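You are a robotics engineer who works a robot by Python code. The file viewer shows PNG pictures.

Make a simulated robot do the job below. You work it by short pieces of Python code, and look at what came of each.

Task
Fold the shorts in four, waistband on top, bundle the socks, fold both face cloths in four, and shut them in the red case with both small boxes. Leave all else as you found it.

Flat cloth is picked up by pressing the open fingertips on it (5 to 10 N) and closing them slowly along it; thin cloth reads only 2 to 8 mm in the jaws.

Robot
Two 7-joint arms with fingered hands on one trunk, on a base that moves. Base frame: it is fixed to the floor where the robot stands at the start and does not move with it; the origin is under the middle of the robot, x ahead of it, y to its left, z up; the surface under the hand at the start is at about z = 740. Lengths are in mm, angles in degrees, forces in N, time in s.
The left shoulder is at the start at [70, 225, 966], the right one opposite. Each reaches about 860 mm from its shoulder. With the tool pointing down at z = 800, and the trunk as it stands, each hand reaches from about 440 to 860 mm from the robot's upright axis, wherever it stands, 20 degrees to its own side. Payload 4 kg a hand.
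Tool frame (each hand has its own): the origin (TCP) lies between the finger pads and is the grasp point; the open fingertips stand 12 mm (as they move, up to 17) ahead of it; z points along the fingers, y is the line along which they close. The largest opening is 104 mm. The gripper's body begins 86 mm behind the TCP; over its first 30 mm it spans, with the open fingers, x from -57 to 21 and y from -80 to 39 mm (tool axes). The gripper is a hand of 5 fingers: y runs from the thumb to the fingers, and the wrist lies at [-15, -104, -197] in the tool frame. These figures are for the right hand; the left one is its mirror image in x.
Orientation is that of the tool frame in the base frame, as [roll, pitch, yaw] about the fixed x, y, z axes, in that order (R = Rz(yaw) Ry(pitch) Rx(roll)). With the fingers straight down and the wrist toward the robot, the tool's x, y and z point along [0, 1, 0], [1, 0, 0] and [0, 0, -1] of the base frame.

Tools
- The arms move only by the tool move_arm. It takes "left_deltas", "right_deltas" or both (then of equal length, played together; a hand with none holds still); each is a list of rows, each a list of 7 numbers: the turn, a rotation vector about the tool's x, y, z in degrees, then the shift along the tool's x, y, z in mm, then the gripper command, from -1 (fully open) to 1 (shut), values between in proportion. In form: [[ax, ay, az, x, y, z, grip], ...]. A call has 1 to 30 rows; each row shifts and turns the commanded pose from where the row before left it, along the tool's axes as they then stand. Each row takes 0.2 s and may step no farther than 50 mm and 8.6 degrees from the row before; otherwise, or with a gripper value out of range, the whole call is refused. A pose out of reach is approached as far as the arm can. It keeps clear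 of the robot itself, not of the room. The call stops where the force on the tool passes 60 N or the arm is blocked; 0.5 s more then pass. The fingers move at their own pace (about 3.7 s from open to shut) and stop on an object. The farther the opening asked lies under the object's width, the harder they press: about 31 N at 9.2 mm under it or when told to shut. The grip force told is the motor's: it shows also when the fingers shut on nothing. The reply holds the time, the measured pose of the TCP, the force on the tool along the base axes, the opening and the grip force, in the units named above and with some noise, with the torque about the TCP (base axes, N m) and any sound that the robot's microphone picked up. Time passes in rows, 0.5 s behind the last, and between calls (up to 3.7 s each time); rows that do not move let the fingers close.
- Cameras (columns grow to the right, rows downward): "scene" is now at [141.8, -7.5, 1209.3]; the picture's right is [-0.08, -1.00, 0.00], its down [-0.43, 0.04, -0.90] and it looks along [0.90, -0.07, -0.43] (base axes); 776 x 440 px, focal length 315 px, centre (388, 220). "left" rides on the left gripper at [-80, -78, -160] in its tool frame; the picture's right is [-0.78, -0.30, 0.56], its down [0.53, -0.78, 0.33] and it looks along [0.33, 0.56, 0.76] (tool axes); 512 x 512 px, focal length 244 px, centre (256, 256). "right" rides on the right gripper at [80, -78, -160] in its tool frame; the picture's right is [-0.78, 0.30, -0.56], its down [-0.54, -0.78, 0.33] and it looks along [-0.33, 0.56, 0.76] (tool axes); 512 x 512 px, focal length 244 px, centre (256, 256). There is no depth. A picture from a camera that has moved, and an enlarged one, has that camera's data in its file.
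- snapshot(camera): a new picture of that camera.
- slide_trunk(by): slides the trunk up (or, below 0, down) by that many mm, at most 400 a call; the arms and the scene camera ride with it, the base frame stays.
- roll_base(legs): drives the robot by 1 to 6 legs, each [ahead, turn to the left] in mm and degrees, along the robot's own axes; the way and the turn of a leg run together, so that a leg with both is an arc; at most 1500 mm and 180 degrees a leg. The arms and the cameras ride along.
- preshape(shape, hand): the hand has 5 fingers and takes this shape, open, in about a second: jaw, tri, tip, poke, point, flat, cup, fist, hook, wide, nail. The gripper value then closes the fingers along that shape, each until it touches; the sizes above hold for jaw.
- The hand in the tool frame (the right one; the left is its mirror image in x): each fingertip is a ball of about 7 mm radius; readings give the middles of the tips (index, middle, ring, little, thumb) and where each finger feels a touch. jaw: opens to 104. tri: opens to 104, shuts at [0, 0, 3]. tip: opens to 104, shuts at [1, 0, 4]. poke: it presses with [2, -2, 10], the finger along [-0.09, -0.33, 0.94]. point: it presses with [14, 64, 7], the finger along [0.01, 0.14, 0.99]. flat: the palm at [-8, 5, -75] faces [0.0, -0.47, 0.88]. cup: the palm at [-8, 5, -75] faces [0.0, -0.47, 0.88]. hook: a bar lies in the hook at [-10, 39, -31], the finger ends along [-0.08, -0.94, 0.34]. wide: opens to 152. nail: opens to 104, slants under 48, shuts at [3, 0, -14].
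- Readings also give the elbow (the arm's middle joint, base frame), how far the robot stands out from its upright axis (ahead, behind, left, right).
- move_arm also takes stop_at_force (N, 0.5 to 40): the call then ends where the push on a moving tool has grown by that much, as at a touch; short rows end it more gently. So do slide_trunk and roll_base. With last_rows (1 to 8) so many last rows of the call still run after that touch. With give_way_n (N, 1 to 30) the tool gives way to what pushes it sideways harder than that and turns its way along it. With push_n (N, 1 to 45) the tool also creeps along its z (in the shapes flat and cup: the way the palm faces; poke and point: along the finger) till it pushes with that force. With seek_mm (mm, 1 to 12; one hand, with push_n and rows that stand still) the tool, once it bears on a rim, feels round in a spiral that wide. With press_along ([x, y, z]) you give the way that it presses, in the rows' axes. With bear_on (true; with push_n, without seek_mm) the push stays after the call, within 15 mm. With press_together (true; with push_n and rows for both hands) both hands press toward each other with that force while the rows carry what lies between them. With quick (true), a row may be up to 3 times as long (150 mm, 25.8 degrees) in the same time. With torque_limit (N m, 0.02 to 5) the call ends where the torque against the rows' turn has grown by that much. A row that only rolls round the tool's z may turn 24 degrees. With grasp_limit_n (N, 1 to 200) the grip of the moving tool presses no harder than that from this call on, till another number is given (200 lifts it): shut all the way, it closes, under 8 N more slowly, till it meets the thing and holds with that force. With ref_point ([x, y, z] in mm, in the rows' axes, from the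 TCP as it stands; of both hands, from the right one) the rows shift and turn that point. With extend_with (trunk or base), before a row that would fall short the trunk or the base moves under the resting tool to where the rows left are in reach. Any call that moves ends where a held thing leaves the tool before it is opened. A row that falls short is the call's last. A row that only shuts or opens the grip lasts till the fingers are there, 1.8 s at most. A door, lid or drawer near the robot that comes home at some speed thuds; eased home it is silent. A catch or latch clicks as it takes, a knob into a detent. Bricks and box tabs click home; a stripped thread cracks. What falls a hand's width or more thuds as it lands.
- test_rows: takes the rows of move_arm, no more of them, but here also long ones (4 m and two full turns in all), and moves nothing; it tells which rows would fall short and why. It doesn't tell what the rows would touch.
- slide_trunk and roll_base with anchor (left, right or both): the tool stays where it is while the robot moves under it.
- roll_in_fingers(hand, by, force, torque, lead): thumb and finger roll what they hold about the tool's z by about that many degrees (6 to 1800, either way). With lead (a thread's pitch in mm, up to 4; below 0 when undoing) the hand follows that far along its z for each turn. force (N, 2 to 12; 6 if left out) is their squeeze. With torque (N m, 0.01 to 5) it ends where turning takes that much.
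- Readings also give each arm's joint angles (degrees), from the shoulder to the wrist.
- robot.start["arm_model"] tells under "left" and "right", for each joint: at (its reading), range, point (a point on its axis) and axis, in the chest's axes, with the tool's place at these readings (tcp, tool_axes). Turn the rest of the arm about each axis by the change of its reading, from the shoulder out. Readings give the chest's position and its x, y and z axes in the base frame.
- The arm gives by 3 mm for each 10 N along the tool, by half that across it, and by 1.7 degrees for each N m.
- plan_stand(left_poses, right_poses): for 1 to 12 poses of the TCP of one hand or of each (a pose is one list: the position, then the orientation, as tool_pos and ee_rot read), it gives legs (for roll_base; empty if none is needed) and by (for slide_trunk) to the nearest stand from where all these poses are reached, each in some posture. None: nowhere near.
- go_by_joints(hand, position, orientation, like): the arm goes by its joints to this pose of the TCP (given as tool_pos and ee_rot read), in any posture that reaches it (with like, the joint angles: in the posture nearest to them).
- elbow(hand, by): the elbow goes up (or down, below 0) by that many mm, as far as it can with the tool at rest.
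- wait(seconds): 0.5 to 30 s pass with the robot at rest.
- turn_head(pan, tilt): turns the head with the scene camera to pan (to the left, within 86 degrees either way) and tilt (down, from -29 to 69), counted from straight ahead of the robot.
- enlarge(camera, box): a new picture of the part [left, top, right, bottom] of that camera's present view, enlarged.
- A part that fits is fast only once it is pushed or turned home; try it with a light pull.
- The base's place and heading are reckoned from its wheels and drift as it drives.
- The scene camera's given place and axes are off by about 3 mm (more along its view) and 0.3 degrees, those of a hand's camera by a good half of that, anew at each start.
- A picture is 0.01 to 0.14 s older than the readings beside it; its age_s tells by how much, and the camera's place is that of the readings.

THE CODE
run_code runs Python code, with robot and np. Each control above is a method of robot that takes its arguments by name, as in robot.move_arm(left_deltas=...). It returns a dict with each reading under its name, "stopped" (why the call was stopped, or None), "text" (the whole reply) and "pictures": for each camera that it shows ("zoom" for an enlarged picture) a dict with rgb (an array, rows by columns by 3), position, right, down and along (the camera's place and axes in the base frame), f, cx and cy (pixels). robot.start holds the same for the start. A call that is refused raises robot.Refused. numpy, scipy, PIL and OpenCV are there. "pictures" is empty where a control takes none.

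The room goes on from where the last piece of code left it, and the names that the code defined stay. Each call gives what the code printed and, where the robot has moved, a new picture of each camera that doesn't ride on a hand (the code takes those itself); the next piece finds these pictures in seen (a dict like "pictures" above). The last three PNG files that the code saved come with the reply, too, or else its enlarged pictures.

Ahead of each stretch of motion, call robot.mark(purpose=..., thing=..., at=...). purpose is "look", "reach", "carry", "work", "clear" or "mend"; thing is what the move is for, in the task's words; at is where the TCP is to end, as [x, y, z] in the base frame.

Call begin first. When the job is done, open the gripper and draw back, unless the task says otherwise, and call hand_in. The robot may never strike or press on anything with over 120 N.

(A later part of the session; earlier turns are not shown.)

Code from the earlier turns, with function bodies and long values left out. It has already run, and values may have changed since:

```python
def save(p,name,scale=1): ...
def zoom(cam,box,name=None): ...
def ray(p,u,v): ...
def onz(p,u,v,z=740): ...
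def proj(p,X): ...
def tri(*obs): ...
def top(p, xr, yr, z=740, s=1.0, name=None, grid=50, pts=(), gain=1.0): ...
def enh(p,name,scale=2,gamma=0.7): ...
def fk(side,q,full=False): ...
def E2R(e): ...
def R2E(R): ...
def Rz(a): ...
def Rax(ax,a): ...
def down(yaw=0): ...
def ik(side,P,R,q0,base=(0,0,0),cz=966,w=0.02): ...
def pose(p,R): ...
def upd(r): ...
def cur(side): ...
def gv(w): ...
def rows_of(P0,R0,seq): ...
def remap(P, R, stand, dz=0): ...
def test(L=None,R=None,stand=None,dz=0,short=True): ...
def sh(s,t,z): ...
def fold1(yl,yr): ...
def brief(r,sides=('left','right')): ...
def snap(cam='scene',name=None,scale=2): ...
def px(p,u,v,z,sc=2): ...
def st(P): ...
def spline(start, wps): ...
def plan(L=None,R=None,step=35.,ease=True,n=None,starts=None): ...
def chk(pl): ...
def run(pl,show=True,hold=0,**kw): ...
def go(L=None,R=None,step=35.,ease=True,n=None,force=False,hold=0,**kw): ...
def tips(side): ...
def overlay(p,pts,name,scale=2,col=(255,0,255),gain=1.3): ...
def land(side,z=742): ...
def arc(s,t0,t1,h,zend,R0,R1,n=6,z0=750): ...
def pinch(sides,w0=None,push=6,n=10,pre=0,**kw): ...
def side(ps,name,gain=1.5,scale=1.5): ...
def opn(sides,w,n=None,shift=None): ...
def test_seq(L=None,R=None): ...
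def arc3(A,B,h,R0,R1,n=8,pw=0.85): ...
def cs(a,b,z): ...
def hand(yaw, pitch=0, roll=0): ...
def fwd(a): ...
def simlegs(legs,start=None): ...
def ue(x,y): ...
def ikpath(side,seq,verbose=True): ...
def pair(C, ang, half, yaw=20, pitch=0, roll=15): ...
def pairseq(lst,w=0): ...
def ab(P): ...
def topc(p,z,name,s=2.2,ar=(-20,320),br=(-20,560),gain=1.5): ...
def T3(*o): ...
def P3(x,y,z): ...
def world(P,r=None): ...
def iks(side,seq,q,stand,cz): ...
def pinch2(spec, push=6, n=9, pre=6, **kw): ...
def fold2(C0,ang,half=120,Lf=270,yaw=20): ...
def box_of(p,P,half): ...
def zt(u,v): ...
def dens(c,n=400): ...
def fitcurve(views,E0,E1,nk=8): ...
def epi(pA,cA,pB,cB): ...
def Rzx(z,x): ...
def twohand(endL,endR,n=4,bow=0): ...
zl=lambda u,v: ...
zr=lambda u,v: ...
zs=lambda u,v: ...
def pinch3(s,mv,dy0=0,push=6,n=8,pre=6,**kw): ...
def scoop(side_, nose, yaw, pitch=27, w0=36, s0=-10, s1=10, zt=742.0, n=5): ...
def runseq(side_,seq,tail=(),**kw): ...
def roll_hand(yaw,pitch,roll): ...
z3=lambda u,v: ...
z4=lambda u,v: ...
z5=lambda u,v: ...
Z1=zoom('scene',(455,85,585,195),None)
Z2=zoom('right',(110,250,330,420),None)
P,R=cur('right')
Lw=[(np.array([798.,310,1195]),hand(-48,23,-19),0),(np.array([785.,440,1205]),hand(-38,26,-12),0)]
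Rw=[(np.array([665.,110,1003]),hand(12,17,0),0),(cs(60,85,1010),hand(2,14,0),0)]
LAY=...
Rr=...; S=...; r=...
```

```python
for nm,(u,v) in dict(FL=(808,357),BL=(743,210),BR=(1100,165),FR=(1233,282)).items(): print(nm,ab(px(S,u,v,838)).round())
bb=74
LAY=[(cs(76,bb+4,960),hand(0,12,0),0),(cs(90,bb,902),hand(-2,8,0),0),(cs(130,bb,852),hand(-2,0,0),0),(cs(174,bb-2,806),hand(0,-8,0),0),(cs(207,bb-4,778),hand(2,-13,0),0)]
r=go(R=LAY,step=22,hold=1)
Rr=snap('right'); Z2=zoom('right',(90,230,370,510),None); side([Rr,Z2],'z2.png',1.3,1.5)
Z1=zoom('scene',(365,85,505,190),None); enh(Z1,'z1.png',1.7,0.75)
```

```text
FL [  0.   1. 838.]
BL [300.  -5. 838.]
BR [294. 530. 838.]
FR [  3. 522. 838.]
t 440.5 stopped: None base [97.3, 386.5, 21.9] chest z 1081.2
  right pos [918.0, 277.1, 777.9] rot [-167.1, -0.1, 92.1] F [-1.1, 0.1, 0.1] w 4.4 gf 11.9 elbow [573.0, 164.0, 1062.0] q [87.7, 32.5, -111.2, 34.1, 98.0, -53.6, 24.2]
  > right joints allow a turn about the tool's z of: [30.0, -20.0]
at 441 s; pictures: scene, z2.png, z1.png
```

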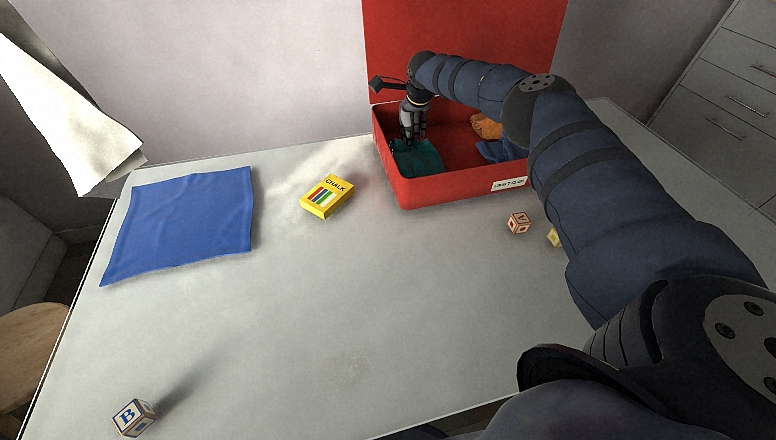

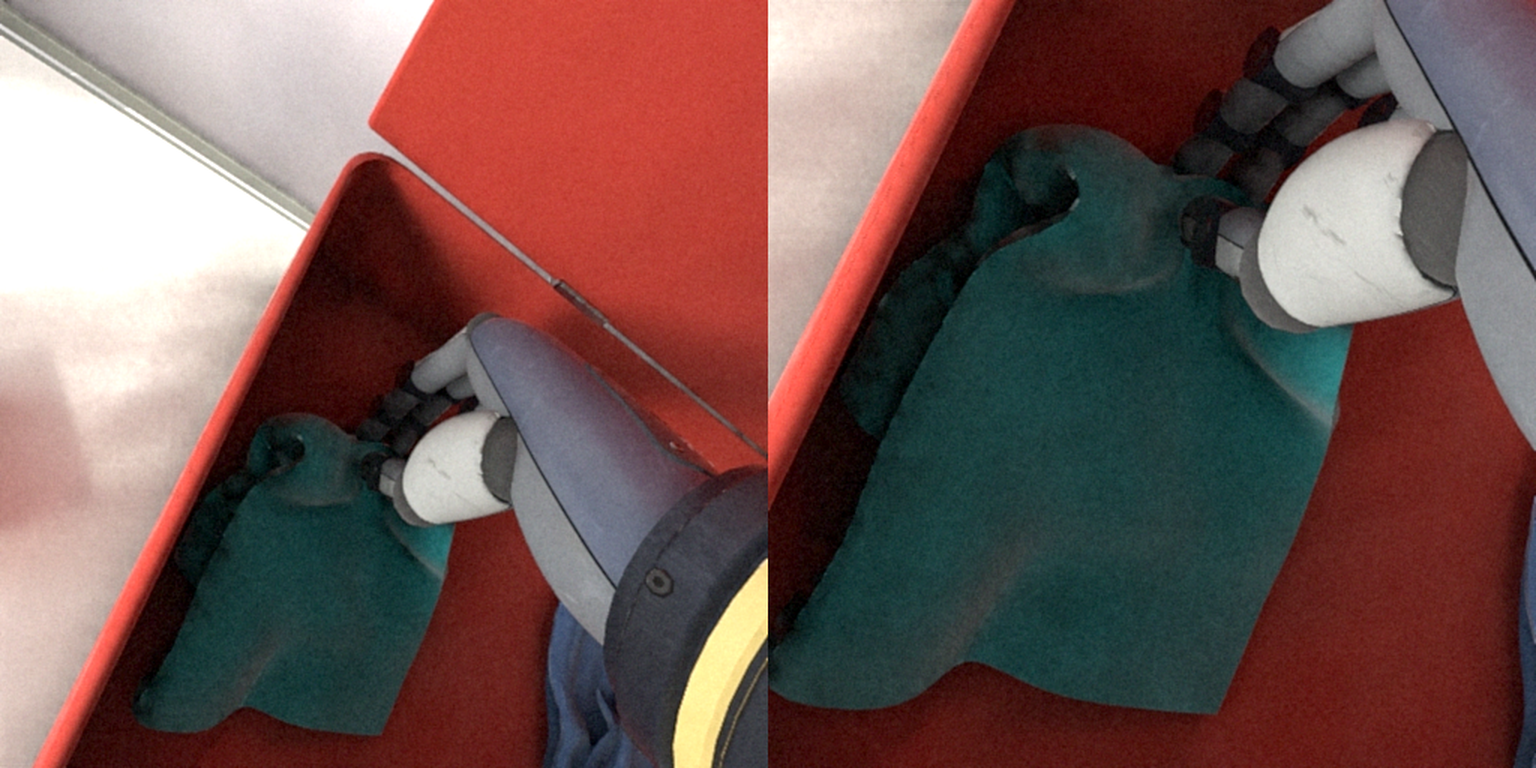

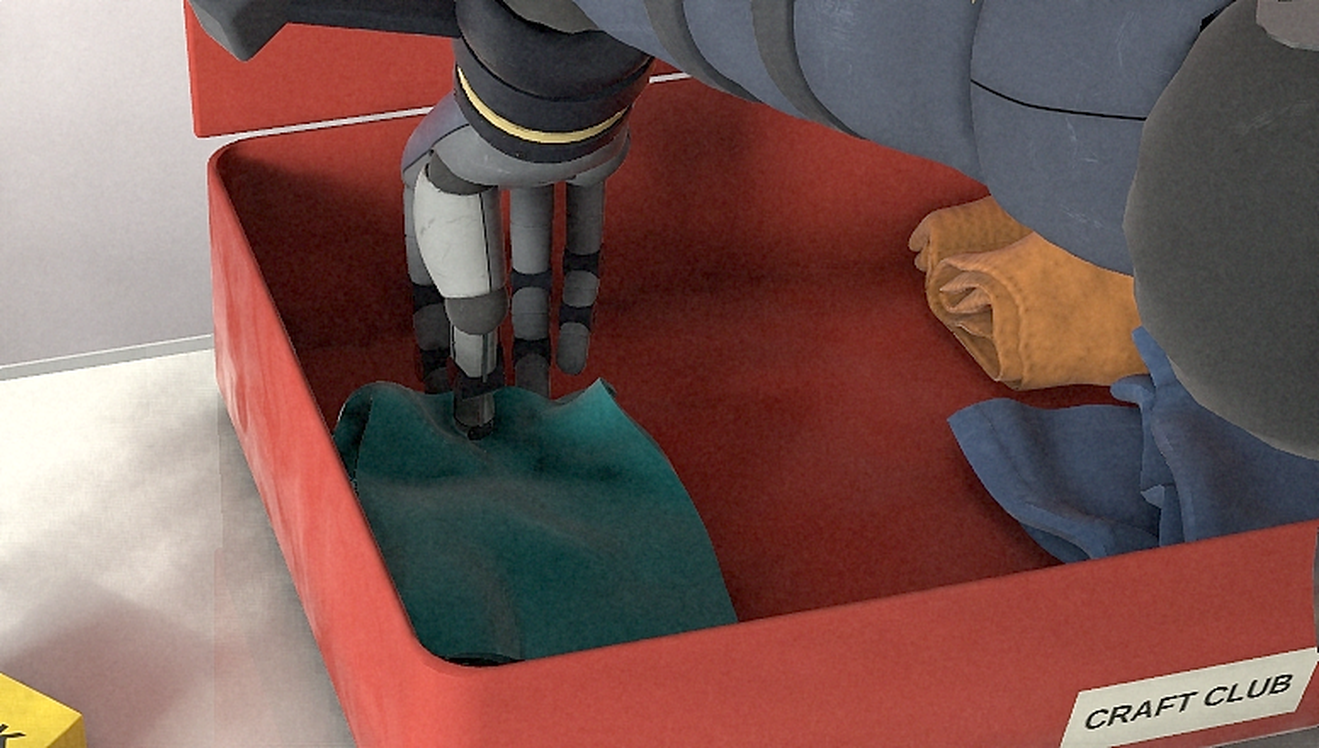

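```python
robot.mark(purpose='clear',thing='face cloth (teal)',at=cs(150,110,890).round().tolist())
seq=[(cs(212,70,775),hand(3,-11,0),12),(cs(219,70,773),hand(3,-8,0),26),(cs(232,70,773),hand(4,-3,0),28),(cs(243,70,778),hand(4,3,0),26),(cs(245,72,800),hand(4,6,0),26),(cs(225,90,850),hand(6,8,0),30),(cs(190,125,885),hand(8,6,0),34)]
print(test(R=[(a,b) for a,b,_ in seq]))
r=runseq('right',seq[:2],tail=(26,))
r=go(R=seq[2:],step=20)
Rr=snap('right'); Z2=zoom('right',(40,200,320,480),None); side([Rr,Z2],'z2.png',1.3,1.5)
Z1=zoom('scene',(365,95,505,190),None); enh(Z1,'z1.png',1.7,0.75)
topc(Z2,762,'t.png',3.5,(30,290),(-10,220),gain=2)
```

```text
every row is in reach
t 442.2 stopped: None base [97.3, 386.6, 21.9] chest z 1081.2
  right pos [929.5, 280.1, 773.0] rot [-171.8, 0.1, 93.1] F [-0.4, -0.2, -0.1] w 27.3 gf 0.1 elbow [572.0, 159.0, 1061.0] q [87.4, 33.4, -112.1, 36.9, 94.7, -47.9, 27.1]
  > right joints allow a turn about the tool's z of: [40.0, -20.0]
t 445.3 stopped: None base [97.3, 386.5, 21.9] chest z 1080.7
  right pos [908.5, 220.2, 885.3] rot [173.8, 0.2, 97.8] F [0.6, -0.8, -1.0] w 34.8 gf 0.0 elbow [524.0, 35.0, 1134.0] q [108.3, 55.7, -122.3, 72.2, 77.2, -40.7, 41.7]
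  > right joints allow a turn about the tool's z of: [90.0, -60.0]
at 445 s; pictures: scene, z2.png, z1.png, t.png
```

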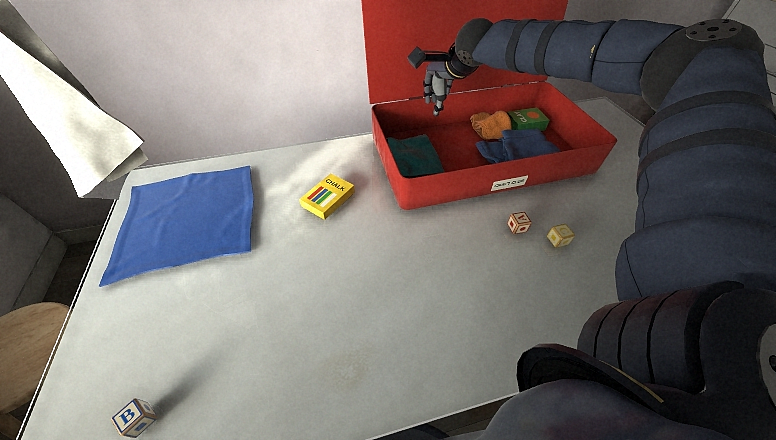

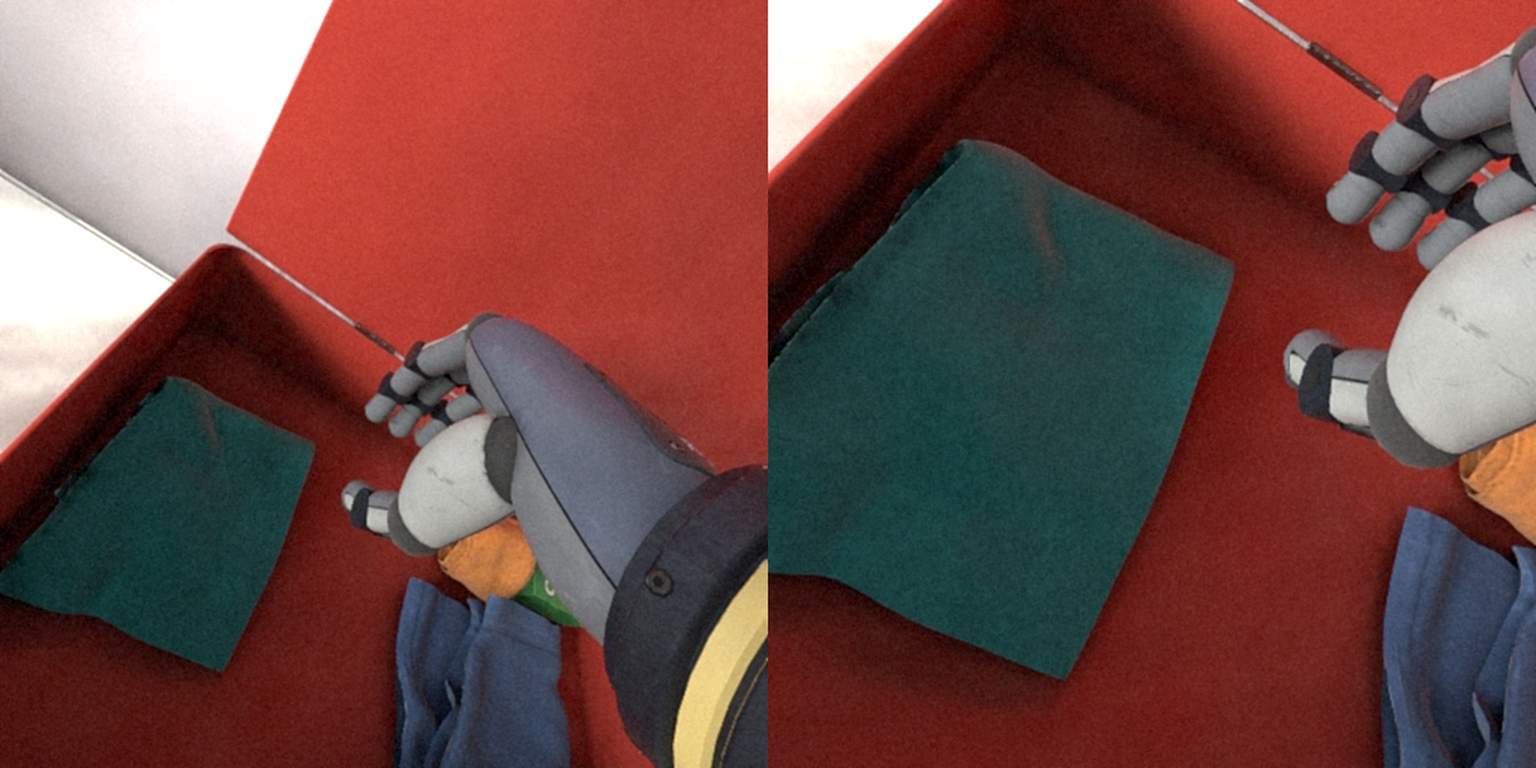

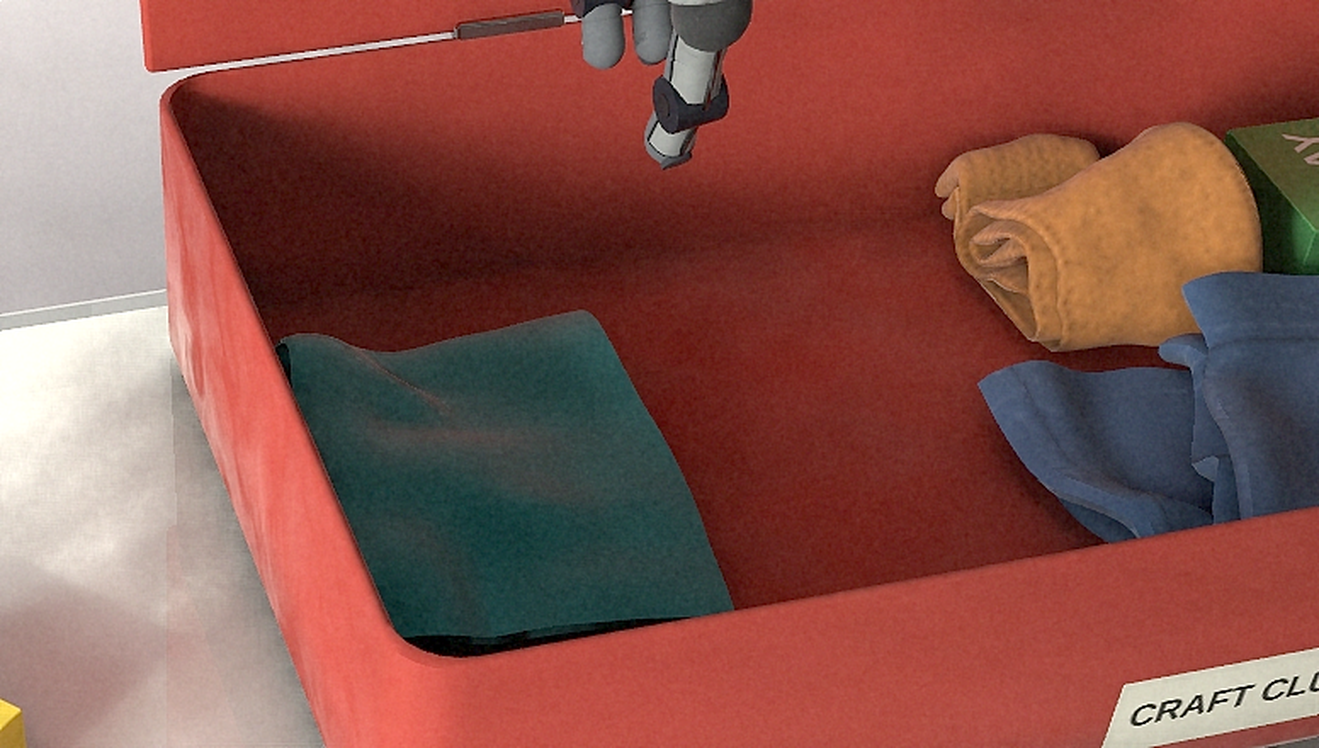

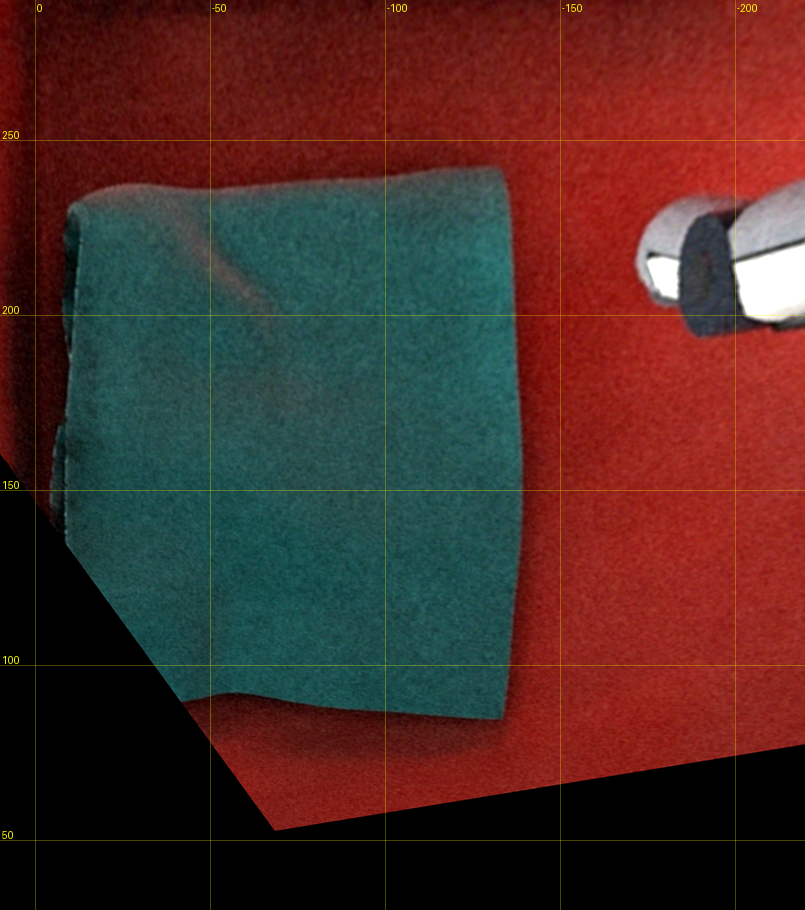

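```python
robot.mark(purpose='look',thing='face cloth (teal)',at=cs(165,200,865).round().tolist())
r=go(R=[(cs(165,200,865),hand(58,36,0),34)],step=30)
Rr=snap('right'); u,v=proj(Rr,cs(160,110,755)); print(u,v)
Z2=zoom('right',(int(u-100),int(v-100),int(u+100),int(v+100)),None); enh(Z2,'z2.png',2.4,0.6)
```

```text
t 448.3 stopped: None base [97.3, 386.5, 21.9] chest z 1081.2
  right pos [894.8, 142.6, 865.1] rot [143.6, -0.1, 148.1] F [1.5, 0.1, -1.3] w 34.8 gf 0.0 elbow [496.0, 3.0, 1008.0] q [61.5, 61.7, -60.4, 38.6, 153.9, -60.8, -89.6]
  > right joints allow a turn about the tool's z of: [40.0, -10.0]
137.91099301579644 307.5617993249138
at 448 s; pictures: scene, z2.png
```

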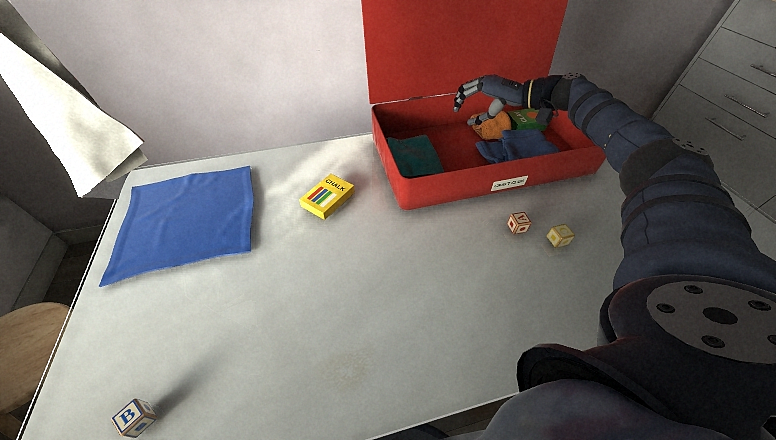

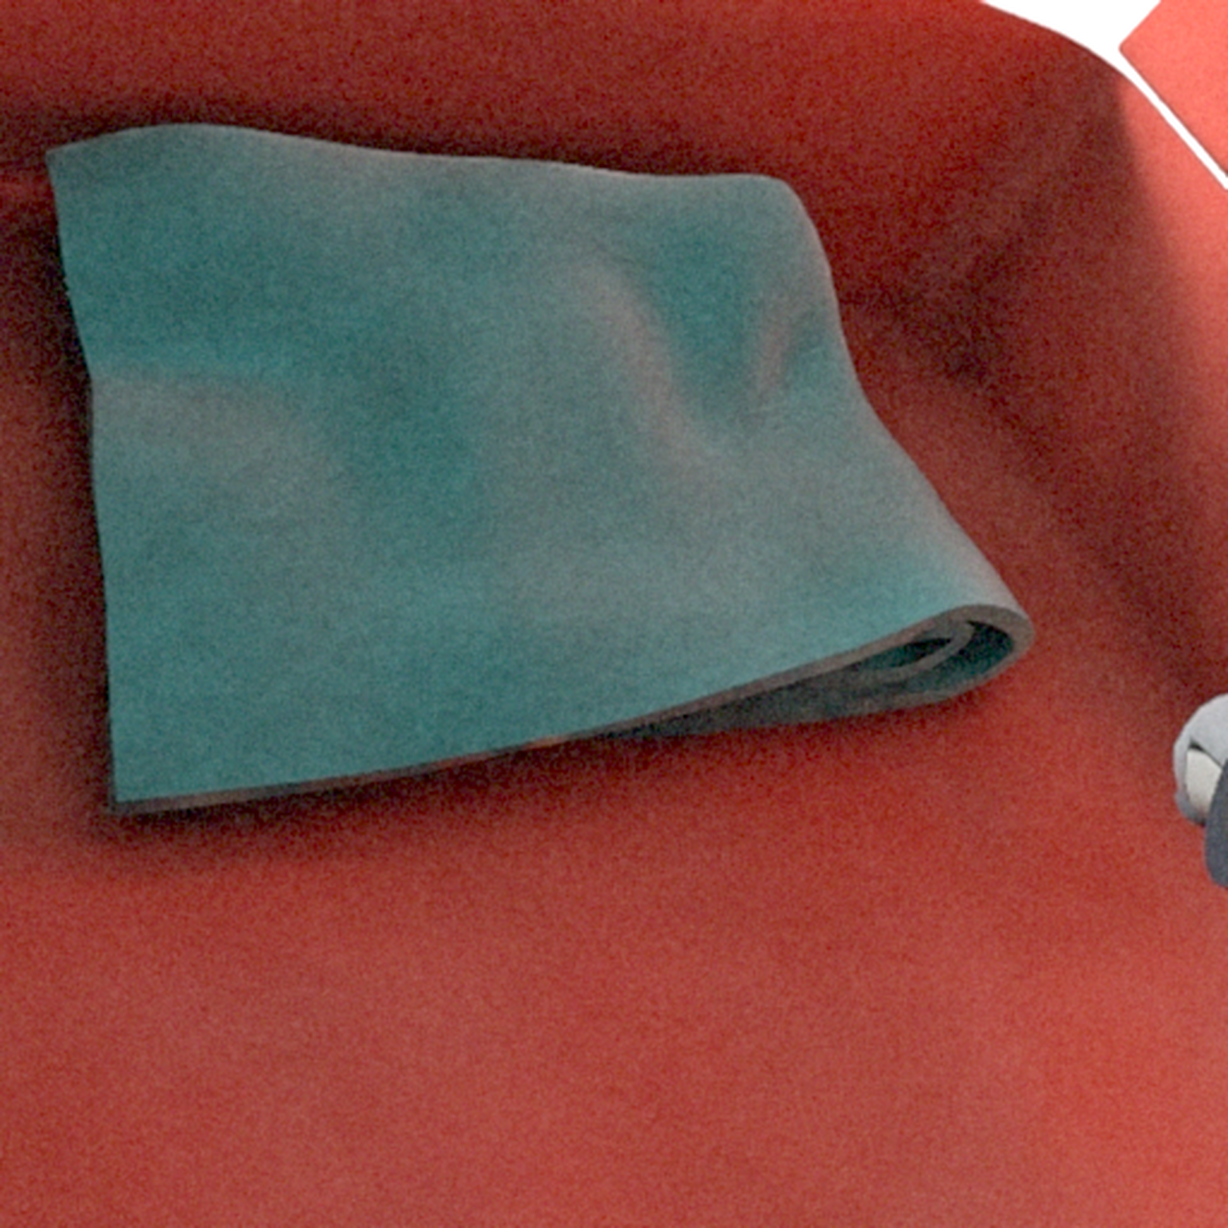

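```python
k=2.4
for z in (750,755,760,765):
    print(z,[ab(onz(Z2,u/k,v/k,z)).round().tolist() for u,v in((113,803),(1033,630),(972,632),(47,157),(790,185))])
print('bottom edge on floor',[ab(onz(Z2,u/k,v/k,747)).round().tolist() for u,v in((600,738),(750,727),(900,708),(980,682))])
Z1=zoom('scene',(375,120,465,190),None); enh(Z1,'z1.png',1.7,0.6)
Z3=zoom('right',(int(u-5),int(v-15),int(u+85),int(v+45)),None); enh(Z3,'z3.png',2.2,0.55)
```

```text
750 [[86.0, 132.0, 750.0], [262.0, 115.0, 750.0], [244.0, 115.0, 750.0], [97.0, -3.0, 750.0], [273.0, -49.0, 750.0]]
755 [[84.0, 135.0, 755.0], [255.0, 119.0, 755.0], [237.0, 119.0, 755.0], [94.0, 4.0, 755.0], [266.0, -41.0, 755.0]]
760 [[82.0, 139.0, 760.0], [249.0, 123.0, 760.0], [231.0, 122.0, 760.0], [92.0, 11.0, 760.0], [259.0, -33.0, 760.0]]
765 [[80.0, 142.0, 765.0], [242.0, 127.0, 765.0], [225.0, 126.0, 765.0], [90.0, 18.0, 765.0], [253.0, -25.0, 765.0]]
bottom edge on floor [[154.0, 129.0, 747.0], [182.0, 130.0, 747.0], [217.0, 130.0, 747.0], [241.0, 126.0, 747.0]]
at 448 s; pictures: z1.png, z3.png
```

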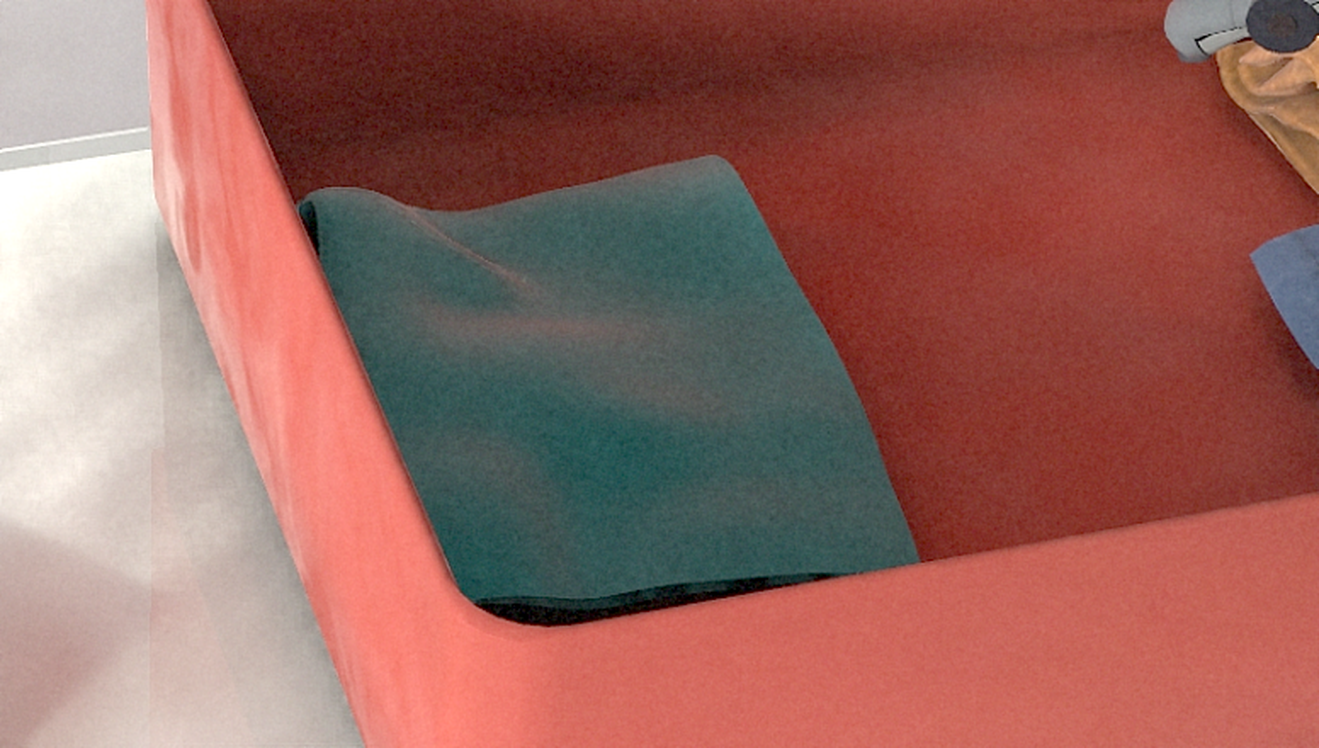

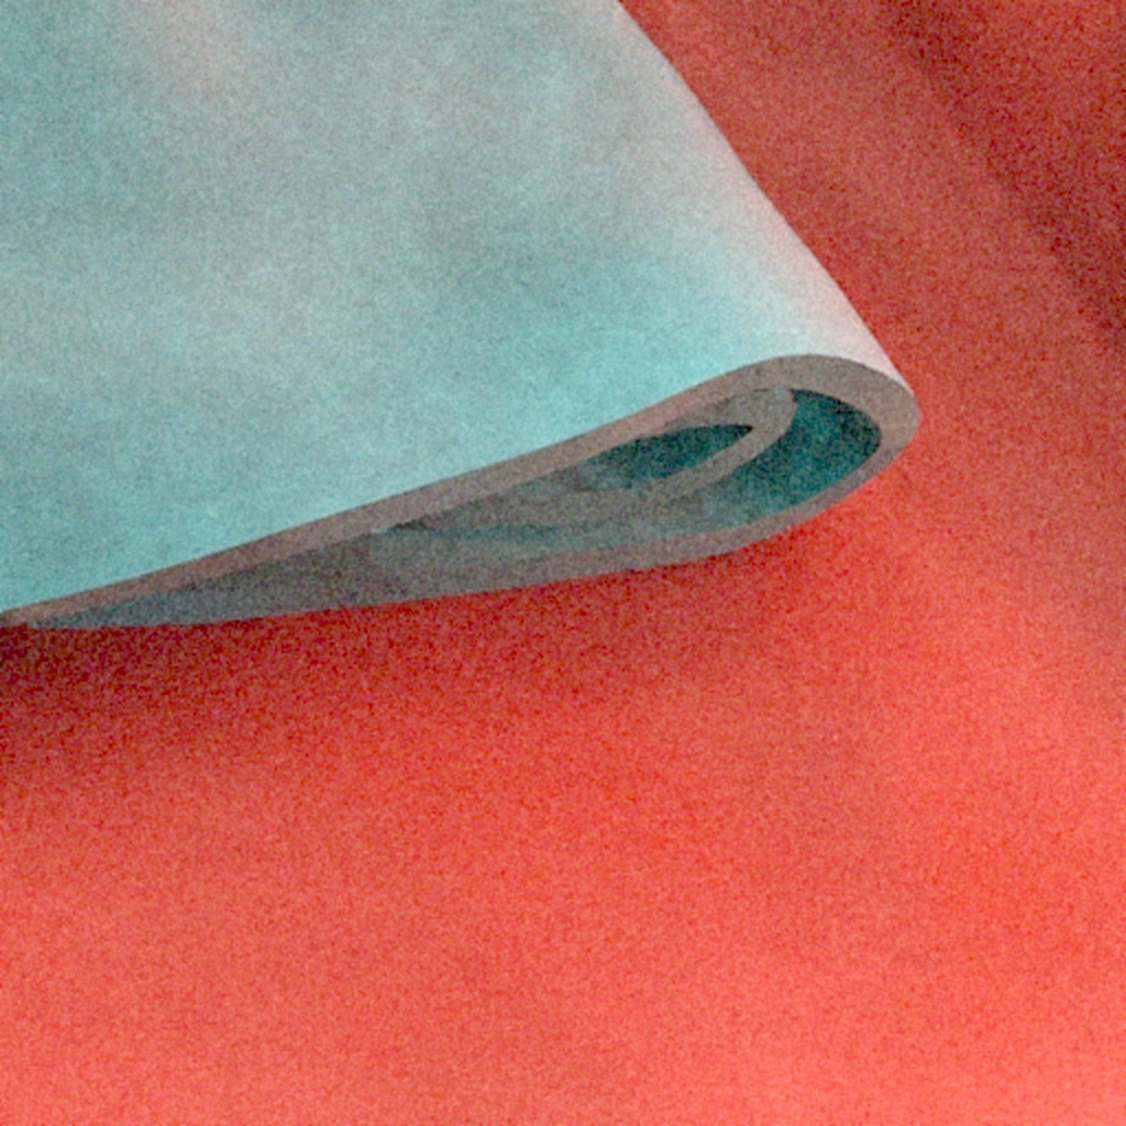

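```python
Rs=hand(8,6,0)
robot.mark(purpose='mend',thing='face cloth (teal)',at=cs(245,92,776).round().tolist())
print(test(R=[(cs(180,120,840),hand(20,14,0)),(cs(190,92,800),Rs),(cs(192,92,775),Rs),(cs(250,92,775),Rs)]))
r=go(R=[(cs(178,125,845),hand(22,15,0),5),(cs(188,94,802),Rs,5),(cs(190,92,776),Rs,5)],step=26,hold=2)
print([ab(t).round() for t in tips('right')])
Rr=snap('right'); Z2=zoom('right',(70,220,350,500),None); enh(Z2,'z2.png',1.8,0.6)
topc(Z2,762,'t.png',3.5,(30,290),(-10,220),gain=2)
Z1=zoom('scene',(375,110,475,190),None); enh(Z1,'z1.png',1.5,0.6)
```

```text
every row is in reach
t 452.0 stopped: None base [97.3, 386.5, 21.9] chest z 1079.7
  right pos [904.7, 253.4, 775.2] rot [174.2, 0.4, 97.7] F [1.1, -1.5, 0.8] w 5.7 gf 0.0 elbow [533.1, 51.0, 1027.0] q [75.7, 52.9, -88.1, 68.6, 55.1, -43.7, 46.1]
  > left_mean force: [1.03, -2.27, 0.25]
  > right_mean force: [1.22, -1.35, 0.61]
  > right joints allow a turn about the tool's z of: [90.0, -60.0]
[array([201.,  87., 772.]), array([200., 104., 772.]), array([200., 120., 775.]), array([200., 135., 789.]), array([180.,  92., 771.])]
at 452 s; pictures: scene, z2.png, t.png, z1.png
```

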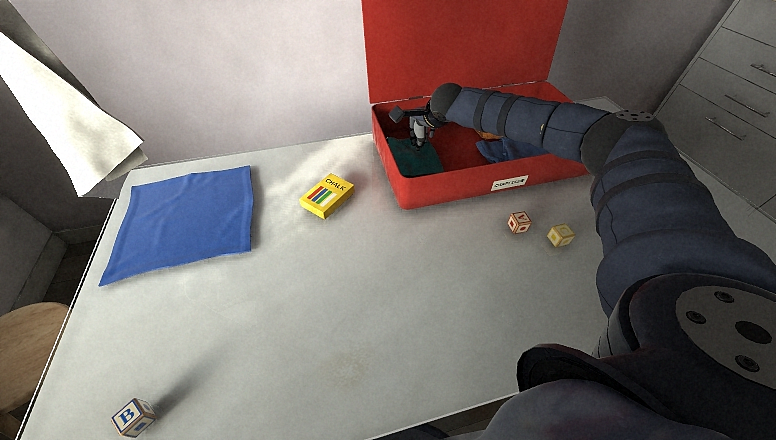

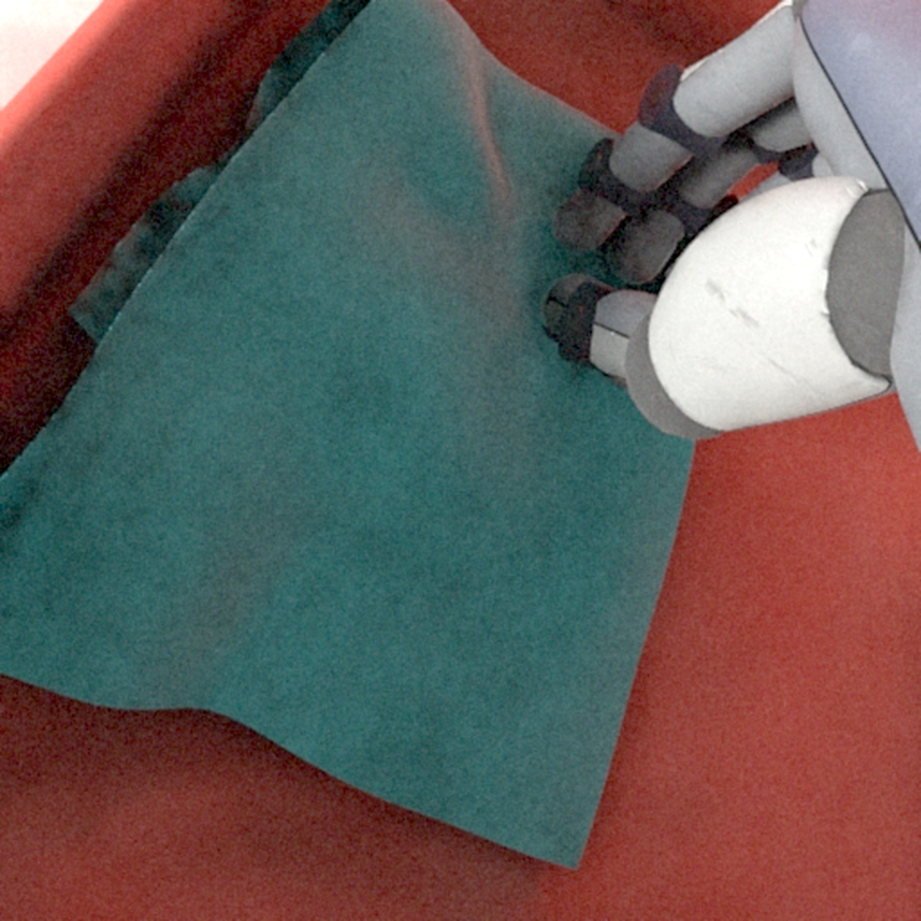

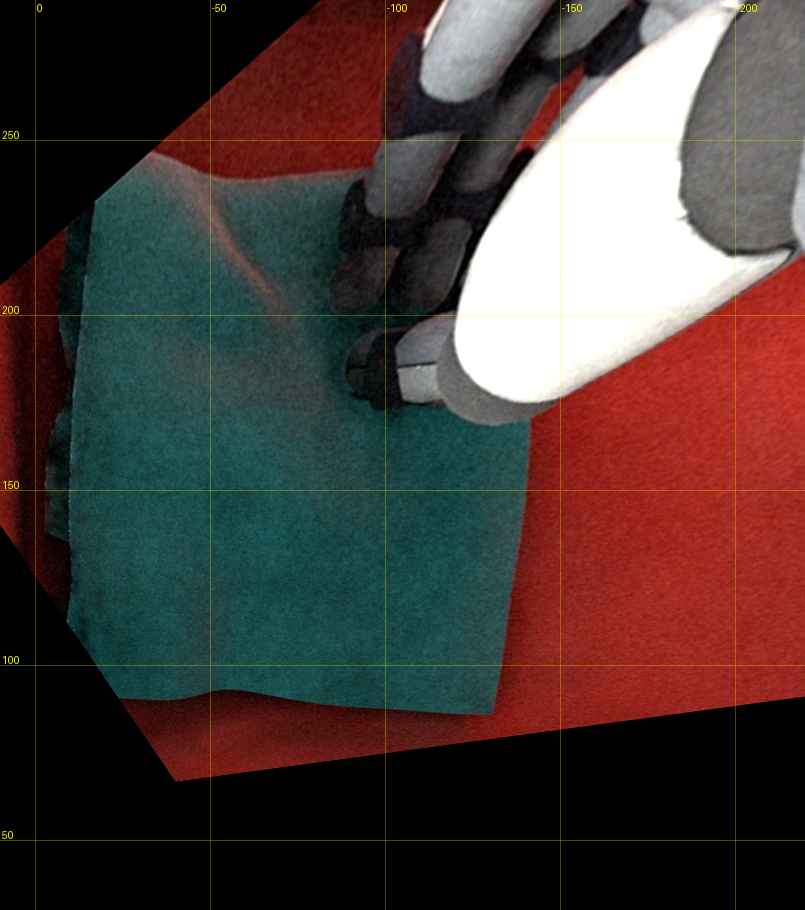

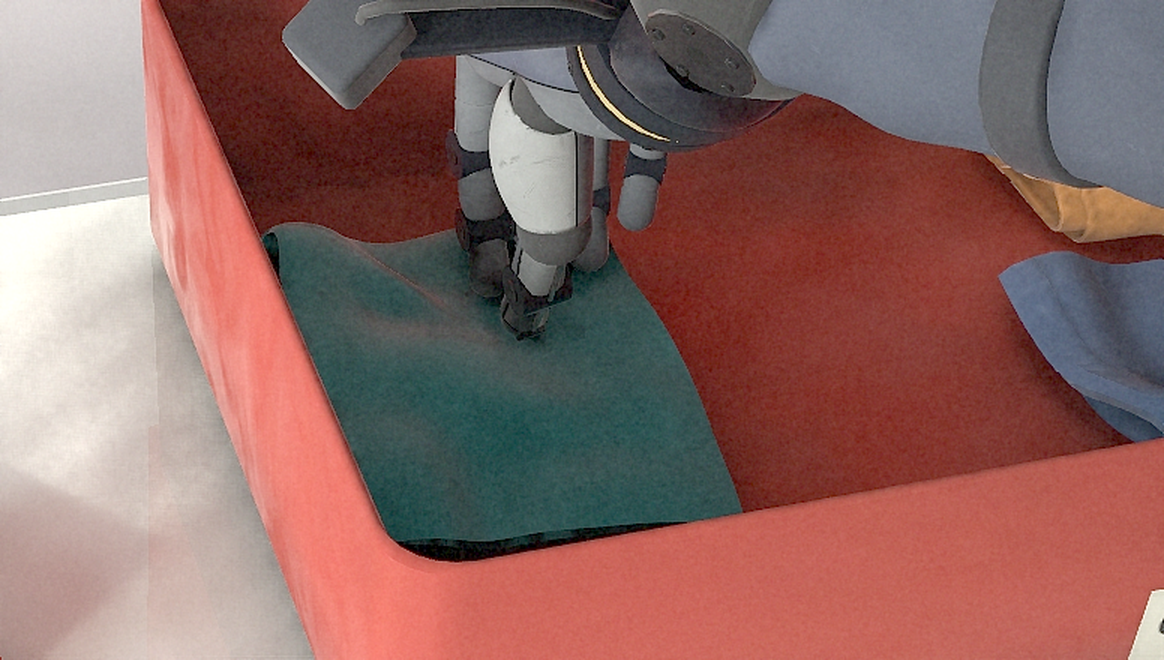

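```python
r=go(R=[(cs(193,92,772),Rs,5),(cs(217,92,772),Rs,5)],n=6,hold=2)
def tealview():
    global Z2,Z1
    Z2=zoom('right',(40,200,350,510),None); topc(Z2,762,'t.png',3.5,(60,300),(-10,220),gain=2.2)
    Z1=zoom('scene',(375,110,475,190),None); enh(Z1,'z1.png',1.5,0.6)
tealview()
```

```text
t 453.7 stopped: None base [97.3, 386.5, 21.9] chest z 1079.7
  right pos [931.0, 257.5, 772.7] rot [174.1, -0.1, 98.2] F [-0.8, -0.5, 0.8] w 5.2 gf 0.1 elbow [545.0, 77.0, 1022.0] q [75.5, 48.0, -86.9, 58.5, 60.4, -41.1, 38.3]
  > left_mean force: [0.95, -2.5, -0.23]
  > right_mean force: [-0.66, -0.5, 0.72]
  > right joints allow a turn about the tool's z of: [70.0, -50.0]
at 454 s; pictures: scene, t.png, z1.png
```

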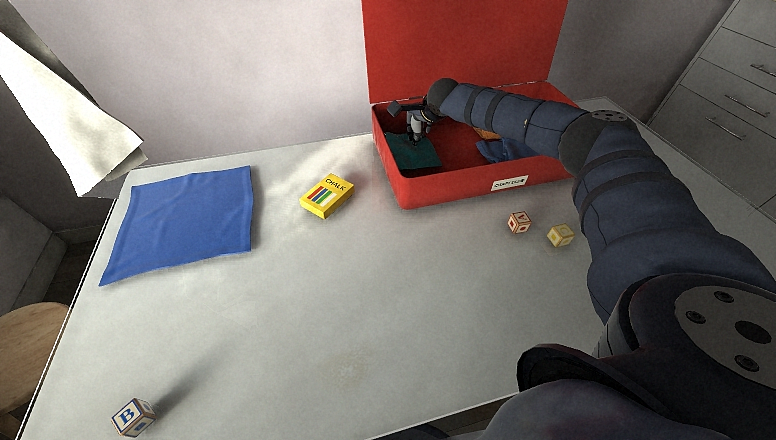

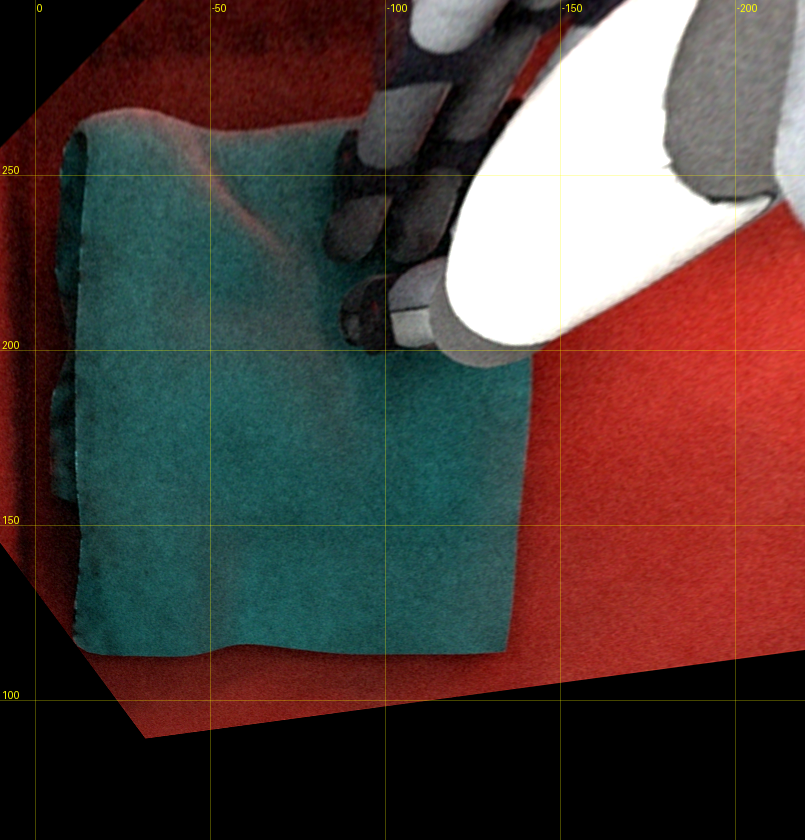

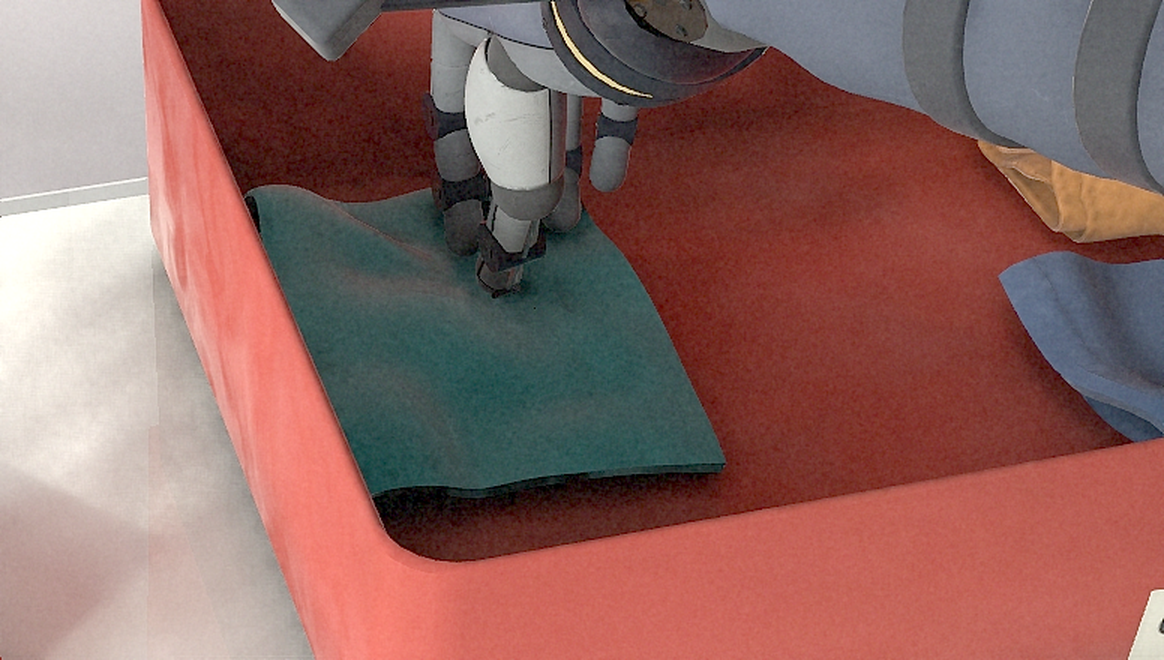

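```python
uv=proj(Z2,cs(113.5,134.5,762)); X,e=tri((Z2,*uv),(Z1,724/1.5,463/1.5)); print('right corner top',ab(X).round(1),e)
# points along the free edge: intersect scene rays with the curve seen from the hand camera
edge=np.array([proj(Z2,cs(a,b,762)) for a,b in((114,14),(112.5,30),(113,45),(116,58),(114.5,75),(113,100),(113.5,134.5))])
for t in epi(Z1,np.array([(400,487),(440,487),(480,490),(540,481),(620,470)])/1.5,Z2,edge): print(ab(t[0]).round(1),t[1])
Z3=zoom('scene',(392,155,450,180),None); enh(Z3,'z3.png',1.8,0.5)
```

```text
right corner top [113. 141. 751.] [1.7, 1.7]
[112.  33. 762.] [0.2, 0.2]
[113.  46. 759.] [0.0, 0.0]
[116.  60. 753.] [0.1, 0.1]
[114.  79. 754.] [0.1, 0.1]
[112. 105. 754.] [0.1, 0.1]
at 454 s; pictures: z3.png
```

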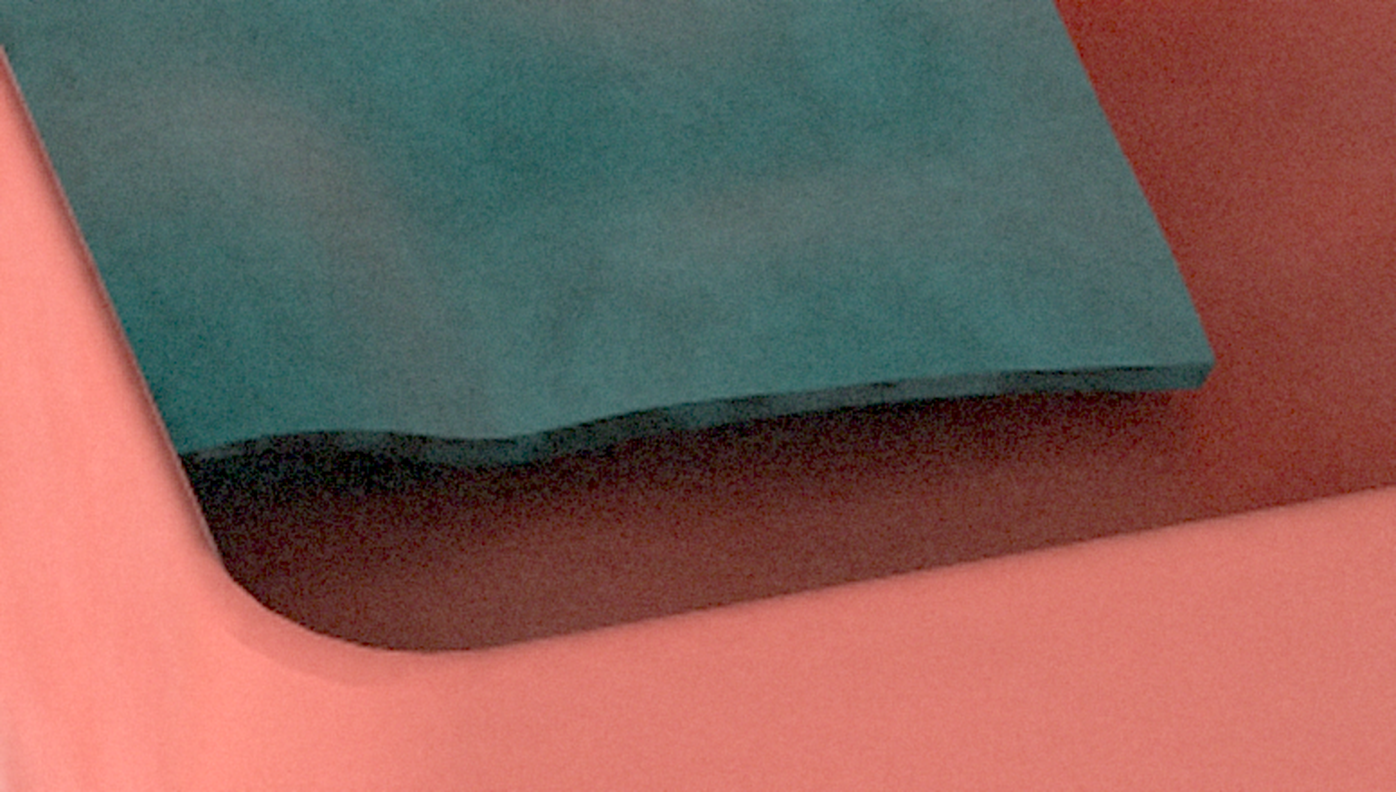

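```python
robot.mark(purpose='mend',thing='face cloth (teal)',at=cs(185,76,765).round().tolist())
r=go(R=[(cs(155,94,772),Rs,5)],step=14)
Rn=hand(8,-15,0)
r=go(R=[(cs(160,90,792),hand(8,-2,0),40),(cs(186,76,795),Rn,42)],step=16,hold=2)
Z2=zoom('right',(60,200,370,510),None); topc(Z2,762,'t.png',3.5,(30,270),(-10,220),gain=2.2)
Z1=zoom('scene',(375,110,475,190),None); enh(Z1,'z1.png',1.5,0.6)
print([ab(t).round() for t in tips('right')])
```

```text
t 455.6 stopped: None base [97.3, 386.6, 21.9] chest z 1080.8
  right pos [869.9, 246.4, 772.2] rot [174.1, -0.1, 98.2] F [1.2, 0.5, 0.1] w 4.7 gf 0.0 elbow [516.0, 22.0, 1030.0] q [74.1, 58.9, -88.2, 79.3, 50.4, -44.7, 52.5]
  > right joints allow a turn about the tool's z of: [110.0, -20.0]
t 458.2 stopped: None base [97.3, 386.5, 21.9] chest z 1080.8
  right pos [897.9, 269.2, 794.9] rot [-165.1, 0.0, 97.9] F [0.0, -0.2, -0.5] w 42.1 gf 0.1 elbow [565.0, 128.0, 1041.0] q [81.1, 38.9, -84.2, 43.2, 77.6, -64.2, 20.6]
  > left_mean force: [0.94, -0.92, -0.88]
  > right_mean force: [-0.13, 0.13, -0.48]
  > right joints allow a turn about the tool's z of: [50.0, -30.0]
[array([212.,  70., 784.]), array([211.,  87., 784.]), array([213., 103., 787.]), array([218., 119., 799.]), array([157.,  75., 799.])]
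at 458 s; pictures: scene, t.png, z1.png
```

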